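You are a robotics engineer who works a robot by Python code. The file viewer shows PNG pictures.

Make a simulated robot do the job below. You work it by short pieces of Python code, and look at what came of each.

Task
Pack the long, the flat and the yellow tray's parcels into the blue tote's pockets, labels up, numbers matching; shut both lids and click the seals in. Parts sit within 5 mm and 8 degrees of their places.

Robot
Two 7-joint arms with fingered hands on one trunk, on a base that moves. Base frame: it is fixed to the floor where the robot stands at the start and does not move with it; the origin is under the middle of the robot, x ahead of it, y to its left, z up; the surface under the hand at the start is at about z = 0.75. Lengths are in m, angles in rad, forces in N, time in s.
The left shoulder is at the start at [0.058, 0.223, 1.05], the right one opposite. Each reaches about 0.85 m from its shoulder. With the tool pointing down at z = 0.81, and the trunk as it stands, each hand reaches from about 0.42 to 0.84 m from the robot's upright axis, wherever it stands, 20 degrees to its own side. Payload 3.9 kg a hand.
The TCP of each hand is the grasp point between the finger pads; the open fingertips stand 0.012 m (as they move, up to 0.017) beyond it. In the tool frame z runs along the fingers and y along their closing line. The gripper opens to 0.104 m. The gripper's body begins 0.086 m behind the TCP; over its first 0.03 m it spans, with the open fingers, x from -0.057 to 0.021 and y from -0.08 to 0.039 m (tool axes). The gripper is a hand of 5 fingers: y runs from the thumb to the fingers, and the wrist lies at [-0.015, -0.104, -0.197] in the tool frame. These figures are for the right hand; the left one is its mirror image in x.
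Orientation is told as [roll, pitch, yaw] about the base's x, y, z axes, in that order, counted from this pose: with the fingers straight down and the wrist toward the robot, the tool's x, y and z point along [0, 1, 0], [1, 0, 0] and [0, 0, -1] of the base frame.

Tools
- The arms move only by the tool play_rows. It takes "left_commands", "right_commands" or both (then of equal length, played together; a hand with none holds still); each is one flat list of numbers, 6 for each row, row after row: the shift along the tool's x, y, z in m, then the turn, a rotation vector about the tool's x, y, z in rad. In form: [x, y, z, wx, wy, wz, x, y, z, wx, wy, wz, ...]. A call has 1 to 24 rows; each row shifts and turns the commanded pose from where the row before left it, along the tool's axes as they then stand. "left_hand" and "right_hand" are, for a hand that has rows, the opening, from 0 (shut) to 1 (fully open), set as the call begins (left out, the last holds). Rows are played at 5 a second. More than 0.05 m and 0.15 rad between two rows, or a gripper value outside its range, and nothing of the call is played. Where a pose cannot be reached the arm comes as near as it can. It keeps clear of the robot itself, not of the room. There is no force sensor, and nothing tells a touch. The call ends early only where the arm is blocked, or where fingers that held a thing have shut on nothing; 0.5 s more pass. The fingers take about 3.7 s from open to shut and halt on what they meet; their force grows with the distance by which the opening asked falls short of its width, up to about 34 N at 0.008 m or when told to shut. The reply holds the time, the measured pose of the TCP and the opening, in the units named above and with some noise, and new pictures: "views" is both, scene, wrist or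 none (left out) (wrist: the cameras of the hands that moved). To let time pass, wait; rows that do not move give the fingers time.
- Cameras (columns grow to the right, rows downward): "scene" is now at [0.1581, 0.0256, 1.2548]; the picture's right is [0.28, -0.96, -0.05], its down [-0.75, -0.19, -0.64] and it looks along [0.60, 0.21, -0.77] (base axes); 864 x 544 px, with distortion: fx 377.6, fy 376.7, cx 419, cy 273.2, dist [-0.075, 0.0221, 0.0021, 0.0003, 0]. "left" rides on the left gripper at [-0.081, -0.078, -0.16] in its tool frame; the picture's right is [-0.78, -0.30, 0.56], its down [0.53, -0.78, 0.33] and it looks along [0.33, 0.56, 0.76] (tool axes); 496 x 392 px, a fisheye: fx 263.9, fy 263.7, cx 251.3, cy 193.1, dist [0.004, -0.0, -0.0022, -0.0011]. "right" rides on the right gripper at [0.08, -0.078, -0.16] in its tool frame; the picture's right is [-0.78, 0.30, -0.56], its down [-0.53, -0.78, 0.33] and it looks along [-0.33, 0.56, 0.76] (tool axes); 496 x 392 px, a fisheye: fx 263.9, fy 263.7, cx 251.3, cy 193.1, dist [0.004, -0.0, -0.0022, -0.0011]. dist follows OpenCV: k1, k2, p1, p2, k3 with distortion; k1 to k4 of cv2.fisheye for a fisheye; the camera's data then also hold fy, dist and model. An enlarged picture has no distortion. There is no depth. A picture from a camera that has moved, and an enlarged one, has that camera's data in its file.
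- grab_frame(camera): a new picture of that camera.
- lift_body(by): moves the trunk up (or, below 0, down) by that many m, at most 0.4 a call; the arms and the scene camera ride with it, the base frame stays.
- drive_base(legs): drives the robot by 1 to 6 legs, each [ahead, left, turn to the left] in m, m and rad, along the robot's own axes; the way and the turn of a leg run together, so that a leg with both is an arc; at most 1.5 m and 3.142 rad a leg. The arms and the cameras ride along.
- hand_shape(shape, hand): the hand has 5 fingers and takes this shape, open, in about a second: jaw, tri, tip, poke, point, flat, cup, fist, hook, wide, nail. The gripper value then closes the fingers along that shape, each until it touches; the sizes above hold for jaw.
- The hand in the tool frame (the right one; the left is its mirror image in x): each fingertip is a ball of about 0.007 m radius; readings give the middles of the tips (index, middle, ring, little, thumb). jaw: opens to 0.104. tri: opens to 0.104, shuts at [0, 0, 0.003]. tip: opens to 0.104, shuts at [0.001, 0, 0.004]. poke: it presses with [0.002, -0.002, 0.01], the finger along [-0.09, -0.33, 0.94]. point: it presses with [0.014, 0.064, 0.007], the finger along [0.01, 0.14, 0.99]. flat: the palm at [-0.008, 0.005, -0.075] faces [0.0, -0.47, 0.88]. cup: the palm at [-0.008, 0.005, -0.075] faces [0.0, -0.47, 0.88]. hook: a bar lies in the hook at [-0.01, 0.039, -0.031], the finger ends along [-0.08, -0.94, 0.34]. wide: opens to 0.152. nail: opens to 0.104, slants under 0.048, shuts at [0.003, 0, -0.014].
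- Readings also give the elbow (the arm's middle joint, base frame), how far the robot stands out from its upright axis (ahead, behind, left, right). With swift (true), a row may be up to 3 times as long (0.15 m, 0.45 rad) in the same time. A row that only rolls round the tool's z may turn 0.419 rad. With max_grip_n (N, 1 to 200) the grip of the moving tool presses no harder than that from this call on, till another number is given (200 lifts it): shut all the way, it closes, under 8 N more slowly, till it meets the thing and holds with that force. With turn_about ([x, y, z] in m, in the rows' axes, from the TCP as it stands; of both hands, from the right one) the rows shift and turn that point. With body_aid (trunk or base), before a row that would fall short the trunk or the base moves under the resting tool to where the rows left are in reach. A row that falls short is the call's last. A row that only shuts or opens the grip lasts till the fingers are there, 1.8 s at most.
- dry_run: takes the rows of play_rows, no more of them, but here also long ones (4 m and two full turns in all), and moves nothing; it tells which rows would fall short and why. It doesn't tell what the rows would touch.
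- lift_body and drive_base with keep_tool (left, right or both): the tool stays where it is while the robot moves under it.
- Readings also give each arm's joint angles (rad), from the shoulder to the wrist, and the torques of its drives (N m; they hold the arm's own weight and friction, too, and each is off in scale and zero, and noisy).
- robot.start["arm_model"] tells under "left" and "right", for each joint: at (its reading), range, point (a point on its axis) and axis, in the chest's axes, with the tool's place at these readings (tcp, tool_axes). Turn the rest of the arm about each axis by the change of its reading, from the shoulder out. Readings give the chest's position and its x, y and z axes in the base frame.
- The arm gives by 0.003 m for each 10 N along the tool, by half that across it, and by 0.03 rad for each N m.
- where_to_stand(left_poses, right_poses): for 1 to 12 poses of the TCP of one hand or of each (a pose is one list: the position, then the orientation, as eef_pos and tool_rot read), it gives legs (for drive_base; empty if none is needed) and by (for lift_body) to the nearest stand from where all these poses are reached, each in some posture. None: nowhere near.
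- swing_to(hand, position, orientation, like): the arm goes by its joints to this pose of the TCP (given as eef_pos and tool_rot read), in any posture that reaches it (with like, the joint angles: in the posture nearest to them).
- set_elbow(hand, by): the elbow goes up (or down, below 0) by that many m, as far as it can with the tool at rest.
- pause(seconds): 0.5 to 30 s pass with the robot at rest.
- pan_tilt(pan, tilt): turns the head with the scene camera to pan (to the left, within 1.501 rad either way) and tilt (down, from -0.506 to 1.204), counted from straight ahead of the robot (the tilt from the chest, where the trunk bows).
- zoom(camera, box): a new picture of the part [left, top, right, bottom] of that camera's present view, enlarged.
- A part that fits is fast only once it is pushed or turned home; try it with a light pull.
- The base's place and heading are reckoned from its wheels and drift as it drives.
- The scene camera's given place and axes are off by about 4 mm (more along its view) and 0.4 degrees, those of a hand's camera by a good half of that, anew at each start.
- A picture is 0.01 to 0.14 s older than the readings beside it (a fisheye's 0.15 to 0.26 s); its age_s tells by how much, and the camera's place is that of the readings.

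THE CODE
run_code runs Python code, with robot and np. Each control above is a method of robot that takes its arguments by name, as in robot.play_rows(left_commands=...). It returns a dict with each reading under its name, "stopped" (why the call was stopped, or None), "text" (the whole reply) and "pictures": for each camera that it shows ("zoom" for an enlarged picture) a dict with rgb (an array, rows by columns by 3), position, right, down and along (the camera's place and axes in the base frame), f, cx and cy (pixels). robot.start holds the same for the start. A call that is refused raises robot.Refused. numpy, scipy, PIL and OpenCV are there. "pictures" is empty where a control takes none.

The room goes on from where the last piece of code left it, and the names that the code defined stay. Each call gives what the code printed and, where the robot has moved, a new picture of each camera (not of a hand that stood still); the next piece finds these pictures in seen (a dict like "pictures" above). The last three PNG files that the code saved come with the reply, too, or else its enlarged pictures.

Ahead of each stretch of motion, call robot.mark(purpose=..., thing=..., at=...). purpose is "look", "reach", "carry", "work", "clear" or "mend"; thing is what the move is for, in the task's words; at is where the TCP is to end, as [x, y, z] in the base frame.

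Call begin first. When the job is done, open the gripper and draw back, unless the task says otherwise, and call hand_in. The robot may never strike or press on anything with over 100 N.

Request:
begin()

```text
The code runs in /workdir/runs/start0.
clock: 0.0
left_eef_pos: [0.4509, 0.3589, 0.9943]
left_tool_rot: [-0.003, 0.002, 0.0]
left_gripper_width: 0.1039
left_shape: jaw
left_fingertips: [[-0.006, 0.0573, 0.0041], [0.0106, 0.0597, 0.0044], [0.0286, 0.061, -0.0009], [0.0436, 0.0574, -0.0196], [0.0001, -0.0595, 0.0016]]
left_joint angles: [1.07, 1.056, -0.15, 2.079, 1.182, -1.918, 0.546]
left_joint torques: [8.66, 5.25, 6.51, 0.88, -0.28, 0.71, -0.07]
left_elbow: [0.2005, 0.5066, 0.9633]
right_eef_pos: [0.5823, -0.0944, 1.0309]
right_tool_rot: [-0.001, 0.001, -0.001]
right_gripper_width: 0.1038
right_shape: jaw
right_fingertips: [[0.0061, 0.0578, 0.0041], [-0.0107, 0.0586, 0.0039], [-0.0279, 0.0597, 0.0006], [-0.0425, 0.0573, -0.0191], [-0.0002, -0.0591, 0.0018]]
right_joint angles: [1.838, 0.459, -1.133, 1.602, -2.058, 1.74, -2.149]
right_joint torques: [11.07, 0.46, 6.76, 0.35, -0.96, -0.46, -0.02]
right_elbow: [0.3579, -0.3525, 1.0895]
trunk travel left (down, up): [-0.174, 0.217]
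robot x, y, heading: [-0.0029, 0.0015, -0.002]
stands out: [0.658, 0.424, 0.587, 0.427]
chest position: [0.0207, 0.0013, 1.0561]
chest axes: [[0.9856, -0.0002, -0.1693], [0.0, 1.0, -0.0012], [0.1693, 0.0012, 0.9856]]
head pan, tilt: [0.286, 0.714]
at 0 s; pictures: scene, right, left
```

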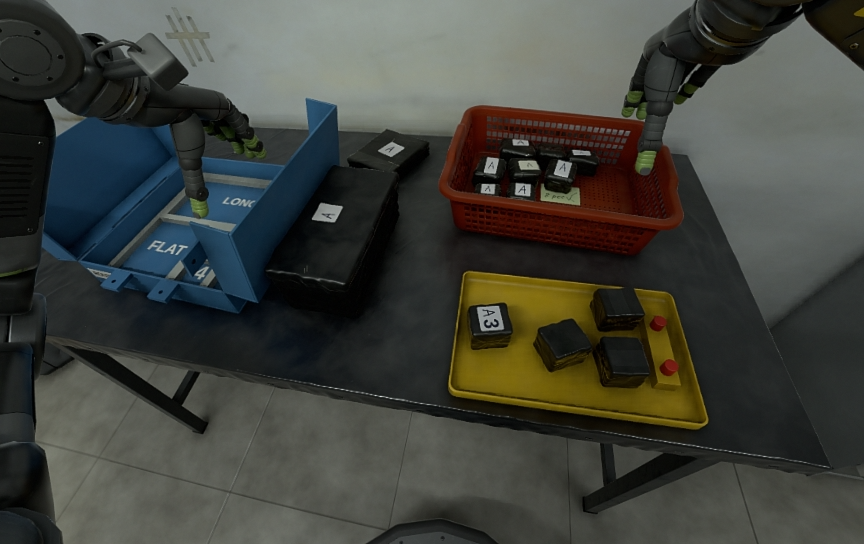

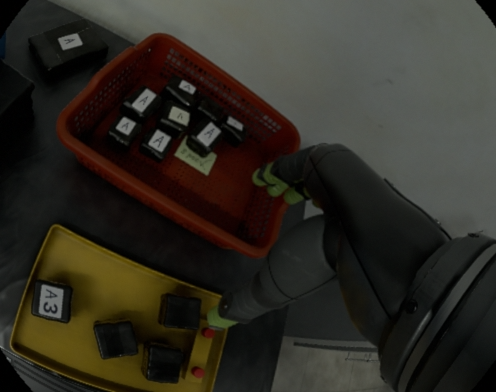

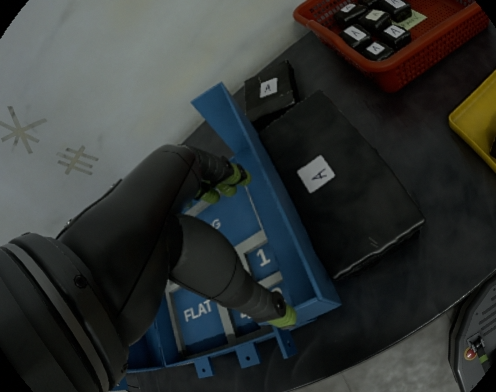

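```python
import cv2, json
from PIL import Image
print(robot.start.keys())
for k,v in robot.start['pictures'].items():
    print(k,{kk:(vv if kk!='rgb' else vv.shape) for kk,vv in v.items()})
print(robot.start['arm_model'])
def save(img,name):
    Image.fromarray(np.asarray(img).astype(np.uint8)).save(name)
z1=robot.zoom(camera='scene',box=[30,80,450,340])
z2=robot.zoom(camera='scene',box=[430,250,730,440])
z3=robot.zoom(camera='left',box=[110,40,440,392])
for i,z in enumerate([z1,z2,z3]):
    p=z['pictures']['zoom']; print({kk:(vv if kk!='rgb' else vv.shape) for kk,vv in p.items()})
    save(p['rgb'],f'z{i}.png')
```

```text
dict_keys(['stopped', 'text', 'clock', 'left_eef_pos', 'left_tool_rot', 'left_gripper_width', 'left_shape', 'left_fingertips', 'left_joint angles', 'left_joint torques', 'left_elbow', 'right_eef_pos', 'right_tool_rot', 'right_gripper_width', 'right_shape', 'right_fingertips', 'right_joint angles', 'right_joint torques', 'right_elbow', 'trunk travel left (down, up)', 'robot x, y, heading', 'stands out', 'chest position', 'chest axes', 'head pan, tilt', 'pictures', 'arm_model'])
scene {'position': array([0.1581, 0.0256, 1.2548]), 'right': array([ 0.2791, -0.9591, -0.0468]), 'down': array([-0.7467, -0.1861, -0.6386]), 'along': array([ 0.6038,  0.2132, -0.7681]), 'f': 377.6, 'cx': 419.0, 'cy': 273.2, 'fy': 376.7, 'dist': array([-0.075 ,  0.0221,  0.0021,  0.0003,  0.    ]), 'model': 'radial', 'age_s': 0.112, 'rgb': (544, 864, 3)}
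right {'position': array([ 0.5038, -0.0136,  1.191 ]), 'right': array([ 0.2966, -0.7756,  0.5573]), 'down': array([-0.7771, -0.5352, -0.3312]), 'along': array([ 0.5551, -0.3347, -0.7615]), 'f': 263.9, 'cx': 251.3, 'cy': 193.1, 'fy': 263.7, 'dist': array([ 0.004 , -0.    , -0.0022, -0.0011]), 'model': 'fisheye', 'age_s': 0.244, 'rgb': (392, 496, 3)}
left {'position': array([0.3732, 0.2797, 1.1539]), 'right': array([-0.295 , -0.7773, -0.5557]), 'down': array([-0.7786,  0.5327, -0.3318]), 'along': array([ 0.5539,  0.3348, -0.7623]), 'f': 263.9, 'cx': 251.3, 'cy': 193.1, 'fy': 263.7, 'dist': array([ 0.004 , -0.    , -0.0022, -0.0011]), 'model': 'fisheye', 'age_s': 0.192, 'rgb': (392, 496, 3)}
{'left': {'at': [1.06954, 1.05592, -0.15027, 2.07956, 1.18229, -1.91794, 0.54664], 'range': [[-1.15192, 2.96706], [-0.40143, 2.56563], [-2.56563, 2.56563], [0.03491, 2.51327], [-2.86234, 2.86234], [-2.00713, 2.00713], [-3.00197, 3.00197]], 'point': [[0.0378, 0.1523, 0.0005], [0.0378, 0.2218, 0.0006], [0.0802, 0.3074, -0.0225], [0.1911, 0.5055, -0.0602], [0.2337, 0.4727, 0.0227], [0.296, 0.3721, 0.1909], [0.336, 0.3722, 0.1532]], 'axis': [[0.0002, -1.0, -0.0012], [0.4788, -0.0009, 0.8779], [-0.4322, -0.8707, 0.2348], [0.6839, -0.4862, -0.544], [-0.3029, 0.4892, -0.8179], [-0.3553, -0.8543, -0.3794], [-0.7286, -0.0012, 0.685]], 'slides': [False, False, False, False, False, False, False], 'tcp': [0.4324, 0.3574, 0.0142], 'tool_axes': [[-0.0009, 1.0, 0.0007], [0.9855, 0.0008, 0.1696], [0.1696, 0.0009, -0.9855]]}, 'right': {'at': [1.83853, 0.45955, -1.1322, 1.60274, -2.05739, 1.74009, -2.14937], 'range': [[-1.15192, 2.96706], [-0.40143, 2.56563], [-2.56563, 2.56563], [0.03491, 2.51327], [-2.86234, 2.86234], [-2.00713, 2.00713], [-3.00197, 3.00197]], 'point': [[0.0378, -0.1548, 0.0002], [0.0378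, -0.2243, 0.0001], [0.1228, -0.2679, 0.0235], [0.3263, -0.3534, 0.0885], [0.3676, -0.2819, 0.1429], [0.4182, -0.1124, 0.2476], [0.4583, -0.1123, 0.21]], 'axis': [[0.0002, -1.0, -0.0012], [0.2665, 0.0012, -0.9638], [0.864, -0.4436, 0.2383], [-0.4227, -0.3816, 0.822], [0.246, 0.8247, 0.5093], [-0.5733, 0.5475, -0.6096], [0.7289, 0.0011, -0.6846]], 'slides': [False, False, False, False, False, False, False], 'tcp': [0.5546, -0.0971, 0.0711], 'tool_axes': [[-0.0002, 1.0, 0.0014], [0.9854, 0.0, 0.1702], [0.1702, 0.0014, -0.9854]]}}
{'position': array([0.1581, 0.0256, 1.2548]), 'right': array([ 0.2791, -0.9591, -0.0468]), 'down': array([-0.7467, -0.1861, -0.6386]), 'along': array([ 0.6038,  0.2132, -0.7681]), 'f': 727.7, 'cx': 802.9, 'cy': 405.4, 'age_s': 0.112, 'rgb': (544, 864, 3)}
{'position': array([0.1581, 0.0256, 1.2548]), 'right': array([ 0.2791, -0.9591, -0.0468]), 'down': array([-0.7467, -0.1861, -0.6386]), 'along': array([ 0.6038,  0.2132, -0.7681]), 'f': 1026.8, 'cx': -27.7, 'cy': 67.7, 'age_s': 0.112, 'rgb': (544, 864, 3)}
{'position': array([0.3732, 0.2797, 1.1539]), 'right': array([-0.295 , -0.7773, -0.5557]), 'down': array([-0.7786,  0.5327, -0.3318]), 'along': array([ 0.5539,  0.3348, -0.7623]), 'f': 240.6, 'cx': 199.2, 'cy': 198.9, 'age_s': 0.192, 'rgb': (496, 496, 3)}
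at 0 s; pictures: z0.png, z1.png, z2.png
```

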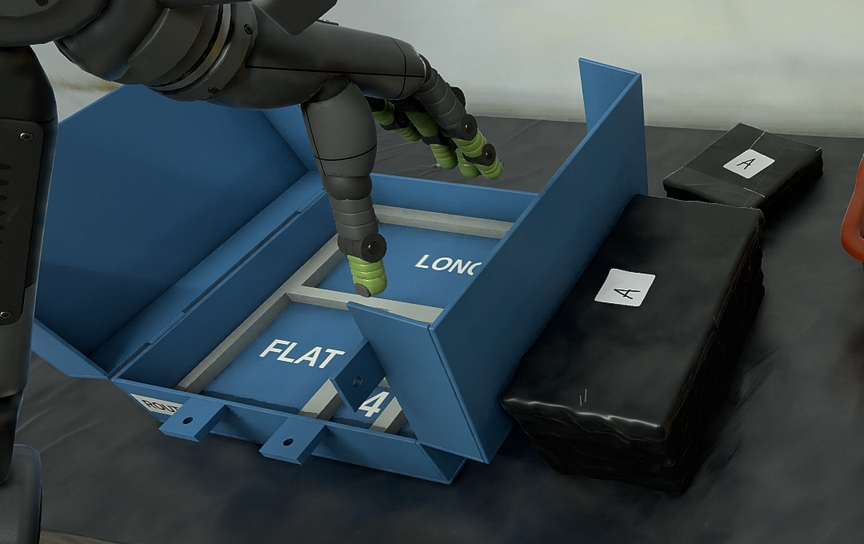

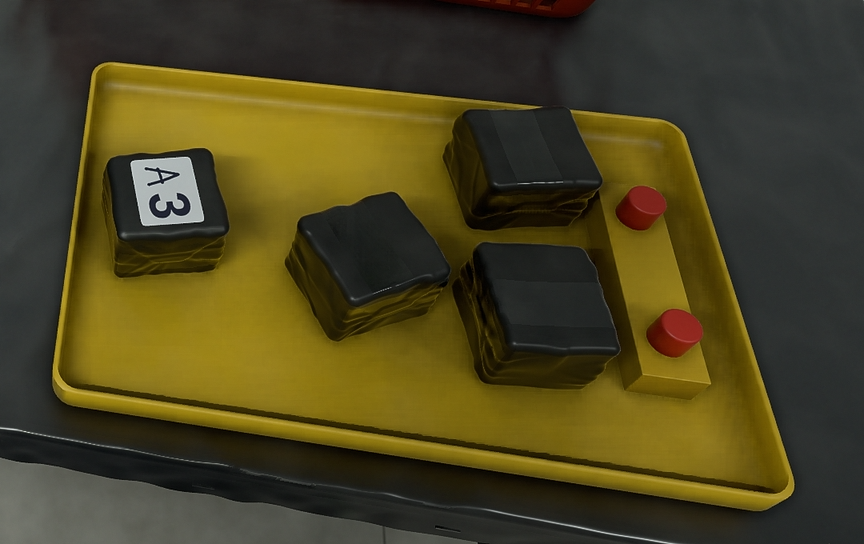

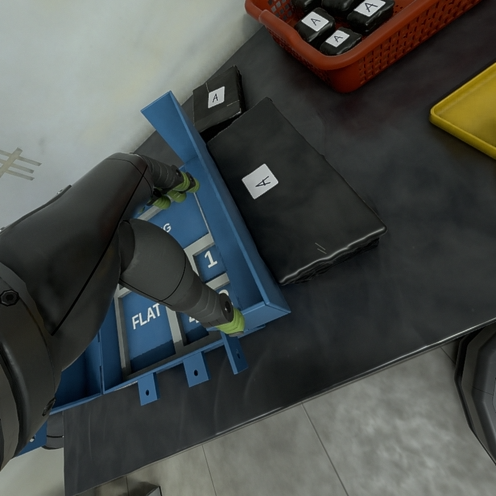

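```python
from scipy.spatial.transform import Rotation as Rot
np.set_printoptions(precision=4,suppress=True,linewidth=160)
def Kof(p): return np.array([[p['f'],0,p['cx']],[0,p.get('fy',p['f']),p['cy']],[0,0,1.]])
def Rc(p): return np.stack([p['right'],p['down'],p['along']],1)
def ray(p,uv):
    uv=np.array(uv,float).reshape(-1,1,2); K=Kof(p)
    m=p.get('model')
    if m=='fisheye': n=cv2.fisheye.undistortPoints(uv,K,np.array(p['dist'],float))
    elif m=='radial': n=cv2.undistortPointsIter(uv,K,np.array(p['dist'],float),None,None,(3,100,1e-9))
    else: n=cv2.undistortPoints(uv,K,None)
    n=n.reshape(-1,2); d=np.c_[n,np.ones(len(n))]@Rc(p).T
    return d/np.linalg.norm(d,axis=1)[:,None]
def onz(p,uv,z):
    d=ray(p,uv); o=np.array(p['position']); t=(z-o[2])/d[:,2]
    return (o+d*t[:,None]).squeeze()
def proj(p,X):
    X=np.array(X,float).reshape(-1,3); c=(X-np.array(p['position']))@np.linalg.inv(Rc(p)).T; K=Kof(p); m=p.get('model')
    if m=='fisheye': u,_=cv2.fisheye.projectPoints(c.reshape(-1,1,3),np.zeros(3),np.zeros(3),K,np.array(p['dist'],float))
    else: u,_=cv2.projectPoints(c,np.zeros(3),np.zeros(3),K,np.array(p['dist'],float) if m else None)
    return u.reshape(-1,2)
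def tri(obs):
    A=np.zeros((3,3));b=np.zeros(3);L=[]
    for p,uv in obs:
        d=ray(p,uv)[0];o=np.array(p['position']);M=np.eye(3)-np.outer(d,d);A+=M;b+=M@o;L.append((M,o))
    X=np.linalg.solve(A,b)
    return X,np.array([np.linalg.norm(M@(X-o)) for M,o in L])
def Z(cam,box,name=None,gamma=None):
    p=robot.zoom(camera=cam,box=[int(b) for b in box])['pictures']['zoom']
    if name:
        im=p['rgb']
        if gamma: im=255*(im/255.)**gamma
        save(im,name)
    return p
S0=robot.start['pictures']
Z1,Z2,Z3=[z['pictures']['zoom'] for z in (z1,z2,z3)]
print('hole1',tri([(Z1,(187,421)),(Z3,(148,391))]))
print('hole2',tri([(Z1,(288,442)),(Z3,(196,373))]))
print('big label',tri([(Z1,(625,288)),(Z3,(259,181))]))
print('flat label',tri([(Z1,(749,163)),(Z3,(216,97))]))
print('big corner near right',tri([(Z1,(665,428)),(Z3,(385,228))]))
print('big corner near left',tri([(Z1,(503,396)),(Z3,(279,281))]))
print('big corner far right',tri([(Z1,(762,209)),(Z3,(268,98))]))
print('lid top far',tri([(Z1,(640,73)),(Z3,(171,91))]))
print('lid top far tip',tri([(Z1,(580,58)),(Z3,(140,110))]))
a=Z('right',[0,220,240,392],'a.png',0.6)
b=Z('right',[0,0,140,130],'b.png',0.6)
c=Z('scene',[430,90,700,260],'c.png',0.8)
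```

```text
hole1 (array([0.3699, 0.635 , 0.8086]), array([0.0029, 0.0029]))
hole2 (array([0.3704, 0.5307, 0.8141]), array([0.0015, 0.0015]))
big label (array([0.5538, 0.3138, 0.8605]), array([0.0001, 0.0001]))
flat label (array([0.8354, 0.3085, 0.8029]), array([0.0022, 0.0022]))
big corner near right (array([0.4318, 0.229 , 0.8488]), array([0.0014, 0.0014]))
big corner near left (array([0.4258, 0.3525, 0.8579]), array([0.0008, 0.0008]))
big corner far right (array([0.6775, 0.2365, 0.8601]), array([0.0039, 0.0039]))
lid top far (array([0.7065, 0.3455, 0.9622]), array([0.0028, 0.0028]))
lid top far tip (array([0.7056, 0.399 , 0.9725]), array([0.0013, 0.0013]))
at 0 s; pictures: a.png, b.png, c.png
```

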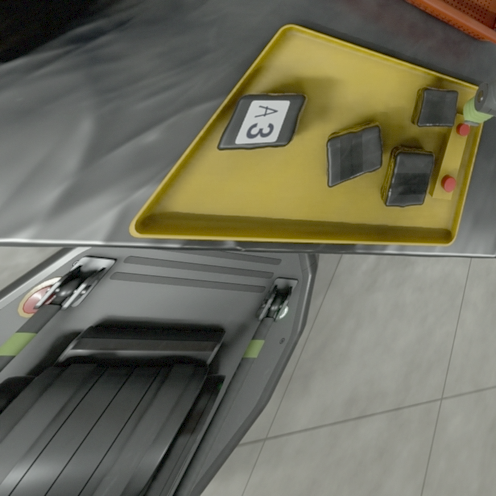

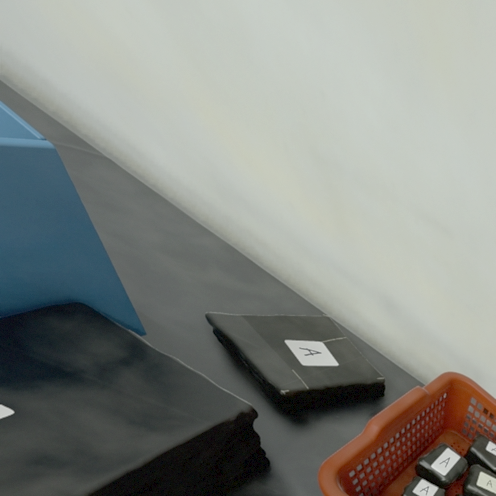

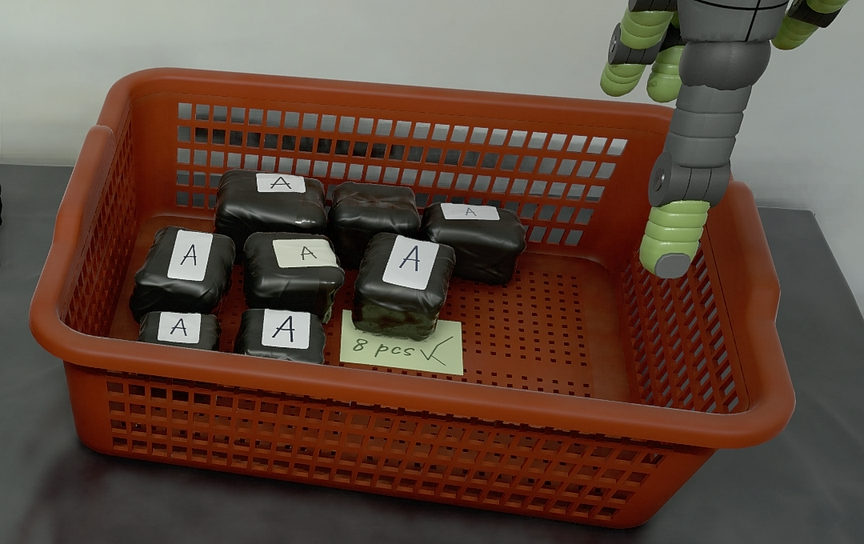

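```python
robot.mark(purpose='look',thing='blue tote',at=[0.4509,0.3589,0.9943])
r=robot.pan_tilt(pan=0.8,tilt=0.62)
S1=r['pictures']['scene']
print(r['text'])
```

```text
clock: 1.3
left_eef_pos: [0.4505, 0.359, 0.9943]
left_tool_rot: [-0.003, 0.004, 0.0]
left_gripper_width: 0.1039
left_shape: jaw
left_fingertips: [[-0.006, 0.0573, 0.0041], [0.0106, 0.0597, 0.0044], [0.0286, 0.061, -0.0009], [0.0436, 0.0574, -0.0196], [0.0001, -0.0595, 0.0016]]
left_joint angles: [1.07, 1.056, -0.15, 2.079, 1.185, -1.918, 0.546]
left_joint torques: [8.72, 4.91, 6.5, 0.79, -0.31, 0.74, -0.09]
left_elbow: [0.2005, 0.5066, 0.9633]
right_eef_pos: [0.5827, -0.0946, 1.0308]
right_tool_rot: [-0.001, 0.001, -0.001]
right_gripper_width: 0.1038
right_shape: jaw
right_fingertips: [[0.0061, 0.0578, 0.0041], [-0.0107, 0.0586, 0.0039], [-0.0279, 0.0597, 0.0006], [-0.0425, 0.0573, -0.0191], [-0.0002, -0.0591, 0.0018]]
right_joint angles: [1.84, 0.459, -1.133, 1.6, -2.058, 1.74, -2.152]
right_joint torques: [11.19, 0.52, 6.89, 0.09, -1.03, -0.44, 0.0]
right_elbow: [0.3579, -0.3525, 1.0895]
trunk travel left (down, up): [-0.174, 0.217]
robot x, y, heading: [-0.0029, 0.0015, -0.002]
stands out: [0.658, 0.424, 0.587, 0.427]
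chest position: [0.0206, 0.0013, 1.0561]
chest axes: [[0.9856, -0.0002, -0.1693], [0.0, 1.0, -0.0012], [0.1693, 0.0012, 0.9856]]
head pan, tilt: [0.799, 0.618]
at 1 s; pictures: scene
```

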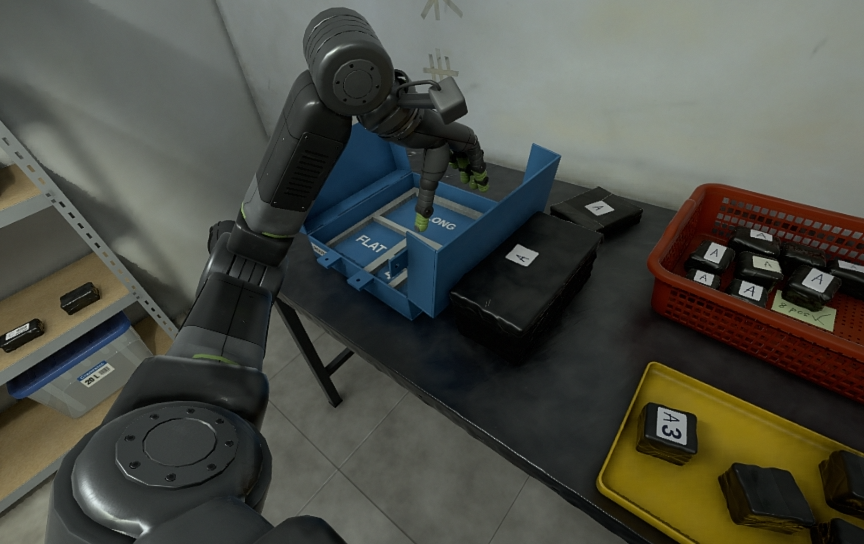

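```python
Za=Z('scene',[290,160,510,330],'a.png',0.7)
Zb=Z('scene',[430,170,680,380],'b.png',0.5)
Zc=Z('left',[150,200,350,392],'c.png',0.6)
print(S1['position'])
print('shelf leg foot?',onz(S1,[(178,335),(0,520),(335,405)],0.0))
```

```text
[0.1399 0.0652 1.2664]
shelf leg foot? [[-0.0242  1.7933  0.    ]
 [-0.7707  1.4349  0.    ]
 [ 0.2999  0.8989  0.    ]]
at 1 s; pictures: a.png, b.png, c.png
```

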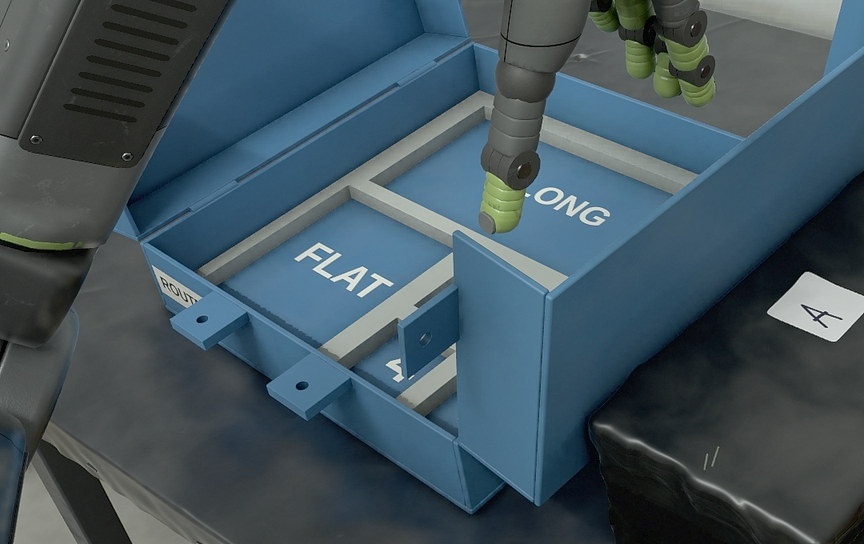

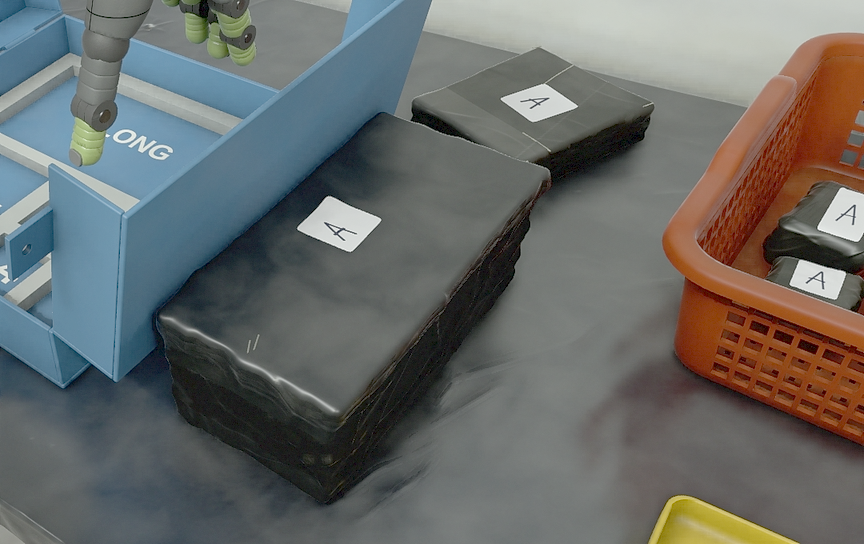

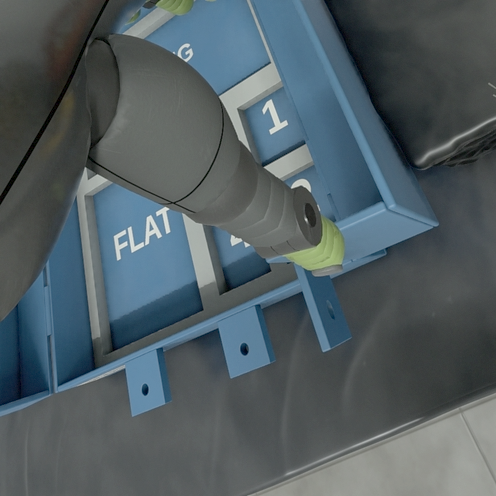

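```python
Ra,Rb=a,b
def T(n,obs):
    X,e=tri(obs); print(n,X,e); return X
T('hole1',[(Z1,(187,421)),(Za,(202,319)),(Zc,(145,389))])
T('hole2',[(Z1,(288,442)),(Za,(302,385.5)),(Zc,(243.5,349))])
T('lid hole',[(Z1,(357,381)),(Za,(425,339)),(Zc,(330,311))])
T('lid near top',[(Z1,(432,327)),(Za,(549,292)),(Zc,(385,206))])
T('lid near bottom',[(Z1,(485,463)),(Za,(538,505)),(Zc,(438,224))])
T('tote nr bottom',[(Z1,(451,484)),(Za,(472,514)),(Zc,(386,253))])
T('tote nl top',[(Z1,(111,380)),(Za,(140,243)),(Zc,(54,393))])
T('divider flat far-left',[(Z1,(289,294)),(Za,(349,186)),(Zc,(86,196))])
T('big nr top',[(Z1,(665,428)),(Zb,(340,418)),(Z3,(385,228))])
T('big nl top',[(Z1,(503,396)),(Zb,(158,315)),(Z3,(279,281))])
T('big fr top',[(Z1,(762,209)),(Zb,(549,170)),(Z3,(268,98)),(Rb,(255,408))])
T('flat label',[(Z1,(749,163)),(Zb,(539,103)),(Z3,(216,97)),(Rb,(311,352))])
T('flat c1',[(Z1,(663,182)),(Zb,(412,101)),(Rb,(206,313))])
T('flat c2',[(Z1,(738,123)),(Zb,(539,47)),(Rb,(330,316))])
T('flat c3',[(Z1,(823,149)),(Zb,(655,103)),(Rb,(385,379))])
T('A3 label',[(Z2,(168,191)),(Ra,(263,122))])
T('seal1 top',[(Z2,(647,201)),(Ra,(464,129))])
T('seal2 top',[(Z2,(682,326)),(Ra,(451,183))])
T('tray nl',[(Z2,(56,385)),(Ra,(133,230))])
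T('tray fl',[(Z2,(97,66)),(Ra,(286,27))])
print(onz(Zb,[(325,503),(180,415),(515,275)],0.75))
print(onz(Z2,[(0,428),(400,478),(840,537)],0.75))
```

```text
hole1 [0.3689 0.6338 0.8119] [0.0013 0.0022 0.0031]
hole2 [0.3707 0.5323 0.8141] [0.0008 0.0016 0.0021]
lid hole [0.3731 0.4039 0.9182] [0.0004 0.0013 0.0016]
lid near top [0.3985 0.3463 0.9565] [0.0012 0.0015 0.0004]
lid near bottom [0.3953 0.3694 0.8094] [0.0015 0.0006 0.0019]
tote nr bottom [0.3952 0.4268 0.7583] [0.0007 0.0014 0.001 ]
tote nl top [0.3897 0.7421 0.8102] [0.0008 0.0021 0.0027]
divider flat far-left [0.5483 0.7138 0.7783] [0.0007 0.0039 0.0034]
big nr top [0.4315 0.2295 0.8495] [0.0018 0.001  0.0011]
big nl top [0.4253 0.3537 0.8566] [0.0006 0.0023 0.0019]
big fr top [0.6877 0.2379 0.8533] [0.0032 0.0043 0.0061 0.0036]
flat label [0.8461 0.3111 0.7964] [0.002  0.0025 0.0038 0.0019]
flat c1 [0.8059 0.4036 0.7863] [0.0004 0.0019 0.0022]
flat c2 [0.9469 0.3603 0.7853] [0.0023 0.0019 0.0034]
flat c3 [0.903  0.2407 0.7911] [0.0003 0.003  0.0029]
A3 label [0.4568 0.0289 0.8051] [0.001 0.001]
seal1 top [ 0.5203 -0.2065  0.7924] [0.0007 0.0007]
seal2 top [ 0.4522 -0.2156  0.7913] [0.0016 0.0016]
tray nl [0.3548 0.0619 0.7721] [0.0023 0.0023]
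tray fl [0.5527 0.0832 0.7766] [0.0025 0.0025]
[[0.4396 0.2395 0.75  ]
 [0.4344 0.3538 0.75  ]
 [0.6962 0.2478 0.75  ]]
[[ 0.3356  0.0876  0.75  ]
 [ 0.3622 -0.1006  0.75  ]
 [ 0.3869 -0.2877  0.75  ]]
at 1 s; pictures: none, as the robot has not moved
```

```python
def ortho(p,z,xr,yr,res,gamma=0.6,grid=0.05,name=None):
    # image up = +x, image left = +y
    xs=np.arange(xr[1],xr[0],-res); ys=np.arange(yr[1],yr[0],-res)
    X,Y=np.meshgrid(xs,ys,indexing='ij'); P=np.c_[X.ravel(),Y.ravel(),np.full(X.size,z)]
    u=proj(p,P).astype(np.float32)
    c=(P-p['position'])@Rc(p); u[c[:,2]<0.02]=-10
    u=u.reshape(len(xs),len(ys),2)
    im=cv2.remap(np.ascontiguousarray(p['rgb']).astype(np.uint8),u[...,0],u[...,1],cv2.INTER_CUBIC)
    im=(255*(im/255.)**gamma).astype(np.uint8).copy()
    if grid:
        ov=im.copy()
        for x in np.arange(np.ceil(xr[0]/grid)*grid,xr[1],grid):
            r_=int(round((xr[1]-x)/res)); cv2.line(ov,(0,r_),(im.shape[1],r_),(0,255,255),1)
        for y in np.arange(np.ceil(yr[0]/grid)*grid,yr[1],grid):
            c_=int(round((yr[1]-y)/res)); cv2.line(ov,(c_,0),(c_,im.shape[0]),(0,255,255),1)
        im=cv2.addWeighted(ov,0.3,im,0.7,0)
        for x in np.arange(np.ceil(xr[0]/grid)*grid,xr[1],grid):
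            r_=int(round((xr[1]-x)/res)); cv2.putText(im,f'{x:.2f}',(2,r_-2),0,0.4,(255,60,60),1)
        for y in np.arange(np.ceil(yr[0]/grid)*grid,yr[1],grid):
            c_=int(round((yr[1]-y)/res)); cv2.putText(im,f'{y:.2f}',(c_+2,12),0,0.4,(255,60,60),1)
    if name: save(im,name)
    return im
ortho(S0['scene'],0.75,(0.15,1.15),(-0.55,1.1),0.0015,grid=0.1,name='a.png')
ortho(S0['left'],0.75,(0.15,1.15),(-0.55,1.1),0.0015,grid=0.1,name='b.png');
print(onz(S0['scene'],[(440,519),(362,543),(500,543)],0.3))
```

```text
[[ 0.2537  0.0527  0.3   ]
 [ 0.1645  0.2002  0.3   ]
 [ 0.2445 -0.0791  0.3   ]]
at 1 s; pictures: a.png, b.png
```

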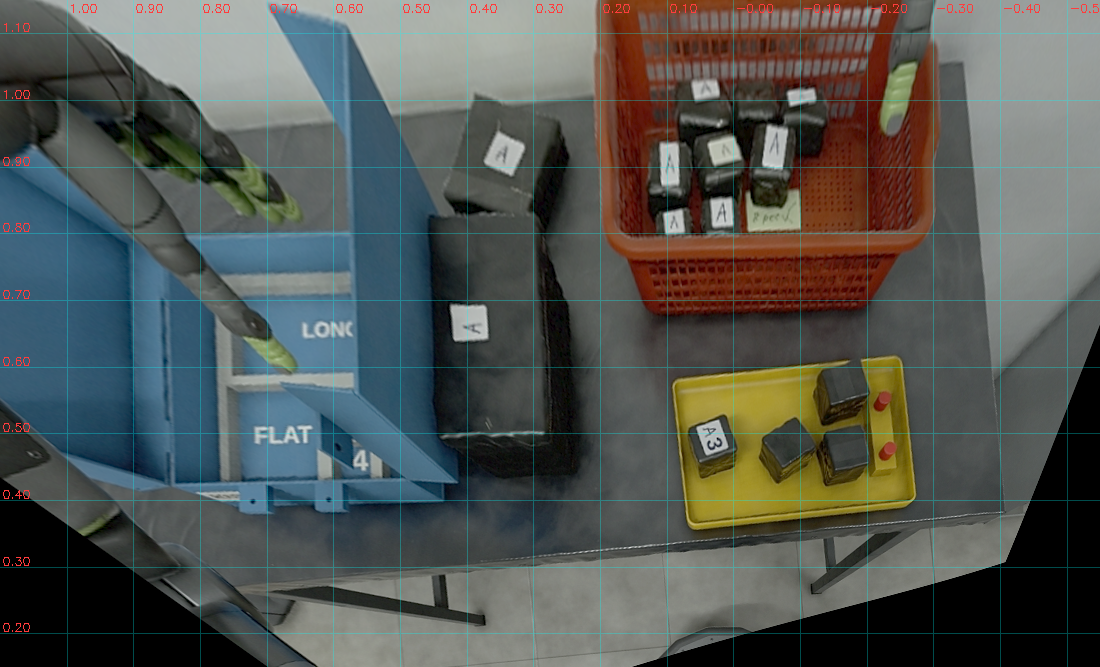

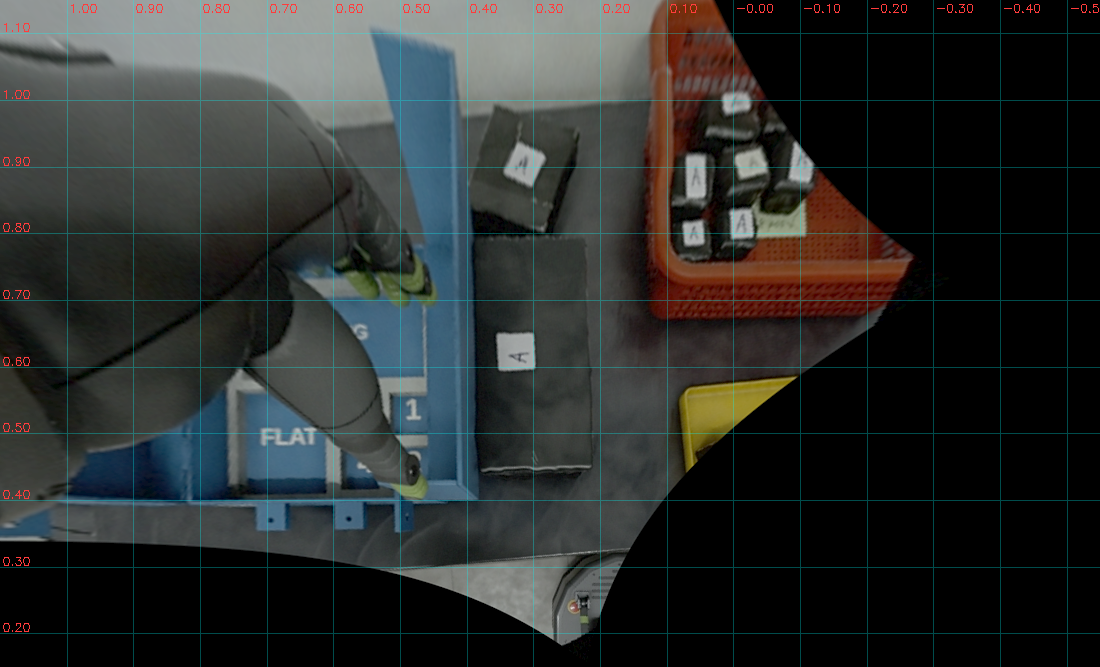

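```python
from scipy.optimize import least_squares
AM=robot.start['arm_model']
R0=np.array([[0,1,0],[1,0,0],[0,0,-1.]]).T
def RPY(r=0,p=0,y=0): return Rot.from_euler('xyz',[r,p,y]).as_matrix()@R0
def toRPY(R): return Rot.from_matrix(R@R0.T).as_euler('xyz')
def rv(v): return Rot.from_rotvec(np.array(v,float)).as_matrix()
D=np.pi/180
last=r
def chest(st=None):
    st=st or last
    return np.array(st['chest position']),np.array(st['chest axes']).T
def rod(a,t):
    K=np.array([[0,-a[2],a[1]],[a[2],0,-a[0]],[-a[1],a[0],0]]); return np.eye(3)+np.sin(t)*K+(1-np.cos(t))*K@K
def fk(h,q,ch=None):
    m=AM[h]; cp,cR=ch or chest(); R=np.eye(3); t=np.zeros(3); pts=[];ax=[]
    for i in range(7):
        p=np.array(m['point'][i]);a=np.array(m['axis'][i]);a=a/np.linalg.norm(a)
        pts.append(R@p+t);ax.append(R@a)
        Ri=rod(a,q[i]-m['at'][i]); t=t+R@(p-Ri@p); R=R@Ri
    P=R@np.array(m['tcp'])+t; Rt=R@np.array(m['tool_axes']).T
    return cp+cR@P,cR@Rt,np.array(pts)@cR.T+cp,np.array(ax)@cR.T
def jac(h,q,ch=None):
    P,R,pts,ax=fk(h,q,ch); return np.r_[np.cross(ax,P-pts).T,ax.T]
def ik(h,P,R,q0=None,ch=None,it=60):
    lo,hi=np.array(AM[h]['range']).T; q=np.array(q0 if q0 is not None else last[h+'_joint angles'],float)
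    for _ in range(it):
        p,r_,pts,ax=fk(h,q,ch); e=np.r_[P-p,0.3*Rot.from_matrix(R@r_.T).as_rotvec()]
        if np.linalg.norm(e)<2e-4: break
        J=np.r_[np.cross(ax,p-pts).T,0.3*ax.T]; w=np.ones(7)
        for _2 in range(3):
            Jw=J*w; dq=w*(Jw.T@np.linalg.solve(Jw@Jw.T+4e-4*np.eye(6),e))
            bad=((q>=hi-0.031)&(dq>0))|((q<=lo+0.031)&(dq<0))
            if not bad.any(): break
            w[bad]=0
        dq*=min(1,0.3/max(1e-9,np.abs(dq).max())); q=np.clip(q+dq,lo+0.03,hi-0.03)
    return q,np.linalg.norm(e),pts
for h in ('left','right'):
    P,R,pts,ax=fk(h,last[h+'_joint angles']); print(P,toRPY(R)); print(pts[[1,3,5,6]]); print((pts[[5,6]]-P)@R)
def pose(x,y,z,r=0,p=0,yw=0): return [x,y,z,r*D,p*D,yw*D]
for nm,kw in dict(long=dict(right_poses=[pose(.555,.25,.825,yw=90),pose(.625,.585,.83),pose(.6,.4,1.07,yw=45)]),
   flat=dict(right_poses=[pose(.85,.31,.76,yw=70),pose(.48,.645,.77,yw=90)]),
   flatL=dict(left_poses=[pose(.85,.31,.76,yw=-20),pose(.48,.645,.77,yw=-90)]),
   small=dict(right_poses=[pose(.45,-.13,.78),pose(.52,-.14,.78)],left_poses=[pose(.44,.475,.79,yw=-90),pose(.51,.54,.79,yw=-90)])).items():
    w=robot.where_to_stand(**kw); print(nm,w['text'] if isinstance(w,dict) and 'text' in w else w)
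```

```text
[0.4489 0.3584 0.9966] [-0.0015  0.0006 -0.0012]
[[0.058  0.2231 1.05  ]
 [0.1988 0.5067 0.9639]
 [0.3446 0.3737 1.1939]
 [0.3776 0.3737 1.1499]]
[[ 0.0149 -0.1044 -0.1973]
 [ 0.015  -0.0714 -0.1533]]
[ 0.5799 -0.0962  1.0329] [-0.0015 -0.0015 -0.0001]
[[ 0.0579 -0.223   1.0501]
 [ 0.3572 -0.3519  1.0889]
 [ 0.4752 -0.1109  1.2299]
 [ 0.5084 -0.111   1.1861]]
[[-0.015  -0.1044 -0.1972]
 [-0.015  -0.0713 -0.1533]]
long legs: [[0.225, 0.375, 0.0]]
by: 0.0
flat legs: [[0.225, 0.3, 0.0], [0.0, 0.0, 0.262]]
by: 0.0
flatL legs: [[0.225, 0.075, 0.0]]
by: 0.0
small legs: [[0.075, 0.15, 0.0]]
by: 0.0
at 1 s; pictures: scene
```

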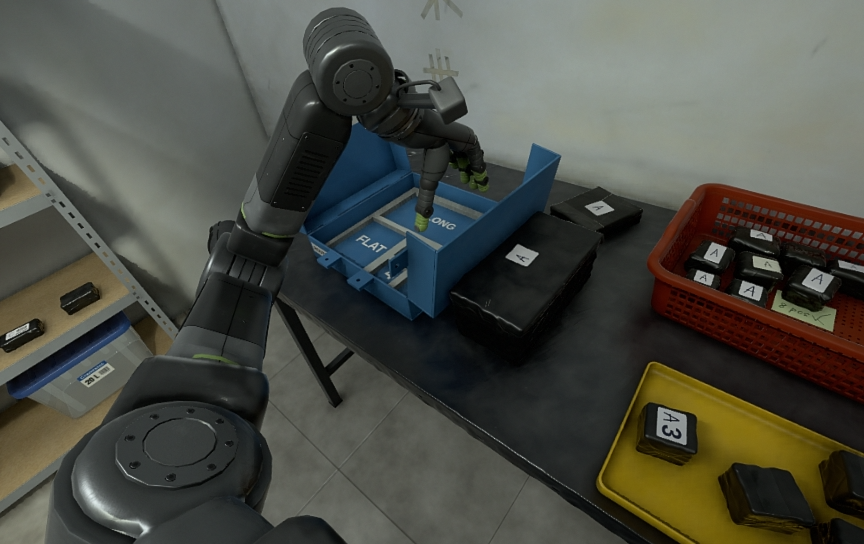

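```python
a=Z('right',[0,300,100,392],'a.png',0.6)
b=Z('left',[400,290,496,392],'b.png',0.6)
for p in (a,b):
    print(onz(p,[(5,490),(250,490),(490,490),(5,250),(250,250),(490,250)],0.75))
print(onz(S0['scene'],[(203,432),(585,510),(185,400),(50,370)],0.0))
```

```text
[[ 0.2157  0.0139  0.75  ]
 [ 0.2046 -0.1076  0.75  ]
 [ 0.1881 -0.2885  0.75  ]
 [ 0.299   0.0966  0.75  ]
 [ 0.3061 -0.022   0.75  ]
 [ 0.3175 -0.2092  0.75  ]]
[[0.0822 0.5419 0.75  ]
 [0.0983 0.3643 0.75  ]
 [0.1086 0.2513 0.75  ]
 [0.2075 0.4683 0.75  ]
 [0.1952 0.2832 0.75  ]
 [0.1879 0.1729 0.75  ]]
[[ 0.2989  0.888   0.    ]
 [ 0.4136 -0.3335  0.    ]
 [ 0.3752  1.0236  0.    ]
 [ 0.3174  1.6529  0.    ]]
at 1 s; pictures: a.png, b.png
```

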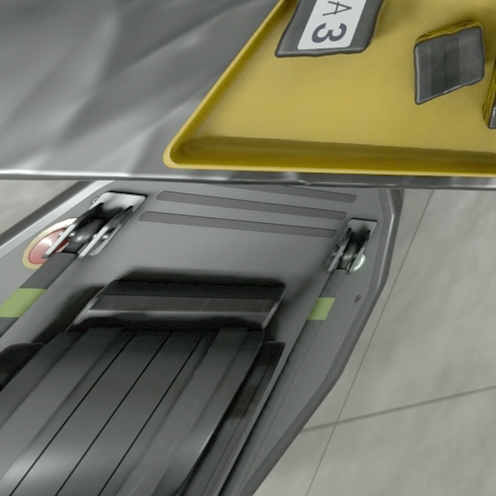

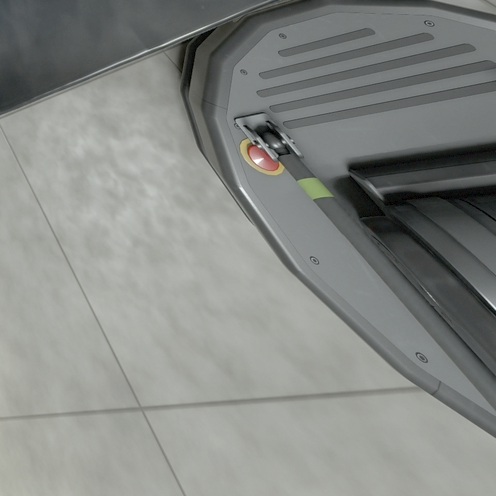

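```python
T('estop',[(a,(50,243)),(b,(262,157))])
T('green',[(a,(17,302)),(b,(316,188))])
T('knee corner',[(a,(108,284)),(b,(350,168))])
T('knee2',[(a,(80,322)),(b,(388,205))])
def reachmap(h,poses,bx,by,dz=0,yaw=0):
    cp,cR=chest(robot.start); Rz=rv([0,0,yaw]); ch=(Rz@cp+np.array([bx,by,dz]),Rz@cR); q=np.array(robot.start[h+'_joint angles']); out=[]
    for p in poses:
        q,e,pts=ik(h,np.array(p[:3]),RPY(*p[3:]),q,ch,it=120); out.append((round(e,3),q.round(2),pts[3].round(2),round(np.linalg.norm(pts[5]-pts[1]),3)))
    return out
for bx,by,dz in [(0.1,0.5,0.1),(0.15,0.5,0.1),(0.18,0.5,0.1)]:
    print(bx,by,dz)
    for o in reachmap('right',[pose(.555,.25,.825,yw=90),pose(.555,.25,1.07,yw=60),pose(.625,.585,1.07),pose(.625,.585,.83),pose(.85,.31,.76,yw=70),pose(.85,.31,.76,yw=-20),pose(.48,.645,.77,yw=90),pose(.48,.645,.77,yw=0)],bx,by,dz): print(o)
```

```text
estop [0.0765 0.188  0.2541] [0.0004 0.0004]
green [0.0511 0.1605 0.3006] [0.0002 0.0002]
knee corner [0.0496 0.0998 0.2604] [0.0021 0.0021]
knee2 [0.0116 0.0962 0.2572] [0.0019 0.0019]
0.1 0.5 0.1
(np.float64(0.127), array([ 2.02,  0.89, -2.54,  2.07, -2.27,  0.21, -2.97]), array([0.37, 0.03, 1.19]), np.float64(0.358))
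(np.float64(0.084), array([ 1.12,  0.81, -0.25,  2.08, -1.63,  1.87, -2.97]), array([0.33, 0.  , 1.09]), np.float64(0.354))
(np.float64(0.0), array([ 1.6 , -0.05, -1.03,  1.54, -2.45,  1.95, -1.96]), array([0.48, 0.31, 1.12]), np.float64(0.481))
(np.float64(0.0), array([ 1.21,  0.05, -1.33,  1.53, -2.75,  1.58, -1.83]), array([0.44, 0.28, 0.99]), np.float64(0.482))
(np.float64(0.077), array([ 1.45,  0.16, -2.54,  0.1 , -2.83, -1.06, -1.72]), array([0.47, 0.21, 1.08]), np.float64(0.625))
(np.float64(0.0), array([ 1.59,  0.06, -2.43,  0.47, -1.45,  0.63, -2.07]), array([0.48, 0.27, 1.09]), np.float64(0.622))
(np.float64(0.0), array([ 1.96, -0.2 , -2.47,  1.61, -2.54, -0.01, -1.87]), array([0.47, 0.36, 1.21]), np.float64(0.465))
(np.float64(0.0), array([ 1.57, -0.23, -2.03,  1.67, -2.38,  1.48, -1.01]), array([0.47, 0.37, 1.09]), np.float64(0.453))
0.15 0.5 0.1
(np.float64(0.117), array([ 2.03,  0.96, -2.54,  2.19, -2.29,  0.3 , -2.97]), array([0.4 , 0.02, 1.19]), np.float64(0.324))
(np.float64(0.055), array([ 1.12,  0.78, -0.15,  2.2 , -1.52,  1.98, -2.97]), array([0.41, 0.05, 1.03]), np.float64(0.322))
(np.float64(0.0), array([ 1.7 ,  0.01, -1.16,  1.71, -2.25,  1.97, -1.73]), array([0.54, 0.29, 1.15]), np.float64(0.444))
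(np.float64(0.0), array([ 1.32,  0.09, -1.53,  1.7 , -2.63,  1.63, -1.59]), array([0.51, 0.27, 1.02]), np.float64(0.446))
(np.float64(0.051), array([ 1.42,  0.17, -2.54,  0.07, -2.83, -1.12, -1.72]), array([0.52, 0.21, 1.07]), np.float64(0.627))
(np.float64(0.163), array([ 1.26,  0.1 , -2.54,  0.06, -2.83, -0.24, -0.62]), array([0.49, 0.26, 0.98]), np.float64(0.631))
(np.float64(0.211), array([ 1.18, -0.37, -2.54,  0.06, -2.83, -1.2 , -1.71]), array([0.45, 0.41, 0.98]), np.float64(0.631))
(np.float64(0.335), array([ 0.91, -0.37, -2.54,  0.06, -2.83, -0.13, -0.81]), array([0.4 , 0.41, 0.92]), np.float64(0.631))
0.18 0.5 0.1
(np.float64(0.112), array([ 2.02,  0.99, -2.54,  2.27, -2.3 ,  0.36, -2.97]), array([0.42, 0.01, 1.19]), np.float64(0.304))
(np.float64(0.041), array([ 1.06,  0.81, -0.07,  2.26, -1.46,  1.98, -2.97]), array([0.43, 0.04, 1.02]), np.float64(0.305))
(np.float64(0.0), array([ 1.79,  0.03, -1.24,  1.8 , -2.13,  1.95, -1.59]), array([0.57, 0.29, 1.17]), np.float64(0.424))
(np.float64(0.0), array([ 1.41,  0.09, -1.65,  1.79, -2.55,  1.64, -1.43]), array([0.55, 0.27, 1.04]), np.float64(0.425))
(np.float64(0.046), array([ 1.57,  0.29, -2.54,  0.5 , -2.83, -0.9 , -1.8 ]), array([0.55, 0.19, 1.08]), np.float64(0.62))
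(np.float64(0.0), array([ 1.83,  0.24, -2.53,  1.17, -1.97,  0.65, -1.38]), array([0.56, 0.21, 1.16]), np.float64(0.547))
(np.float64(0.0), array([ 1.93, -0.19, -2.38,  1.85, -2.76,  0.26, -1.67]), array([0.55, 0.35, 1.2 ]), np.float64(0.411))
(np.float64(0.0), array([ 1.53, -0.32, -2.06,  1.81, -2.38,  1.65, -0.83]), array([0.53, 0.4 , 1.08]), np.float64(0.421))
at 1 s; pictures: none, as the robot has not moved
```

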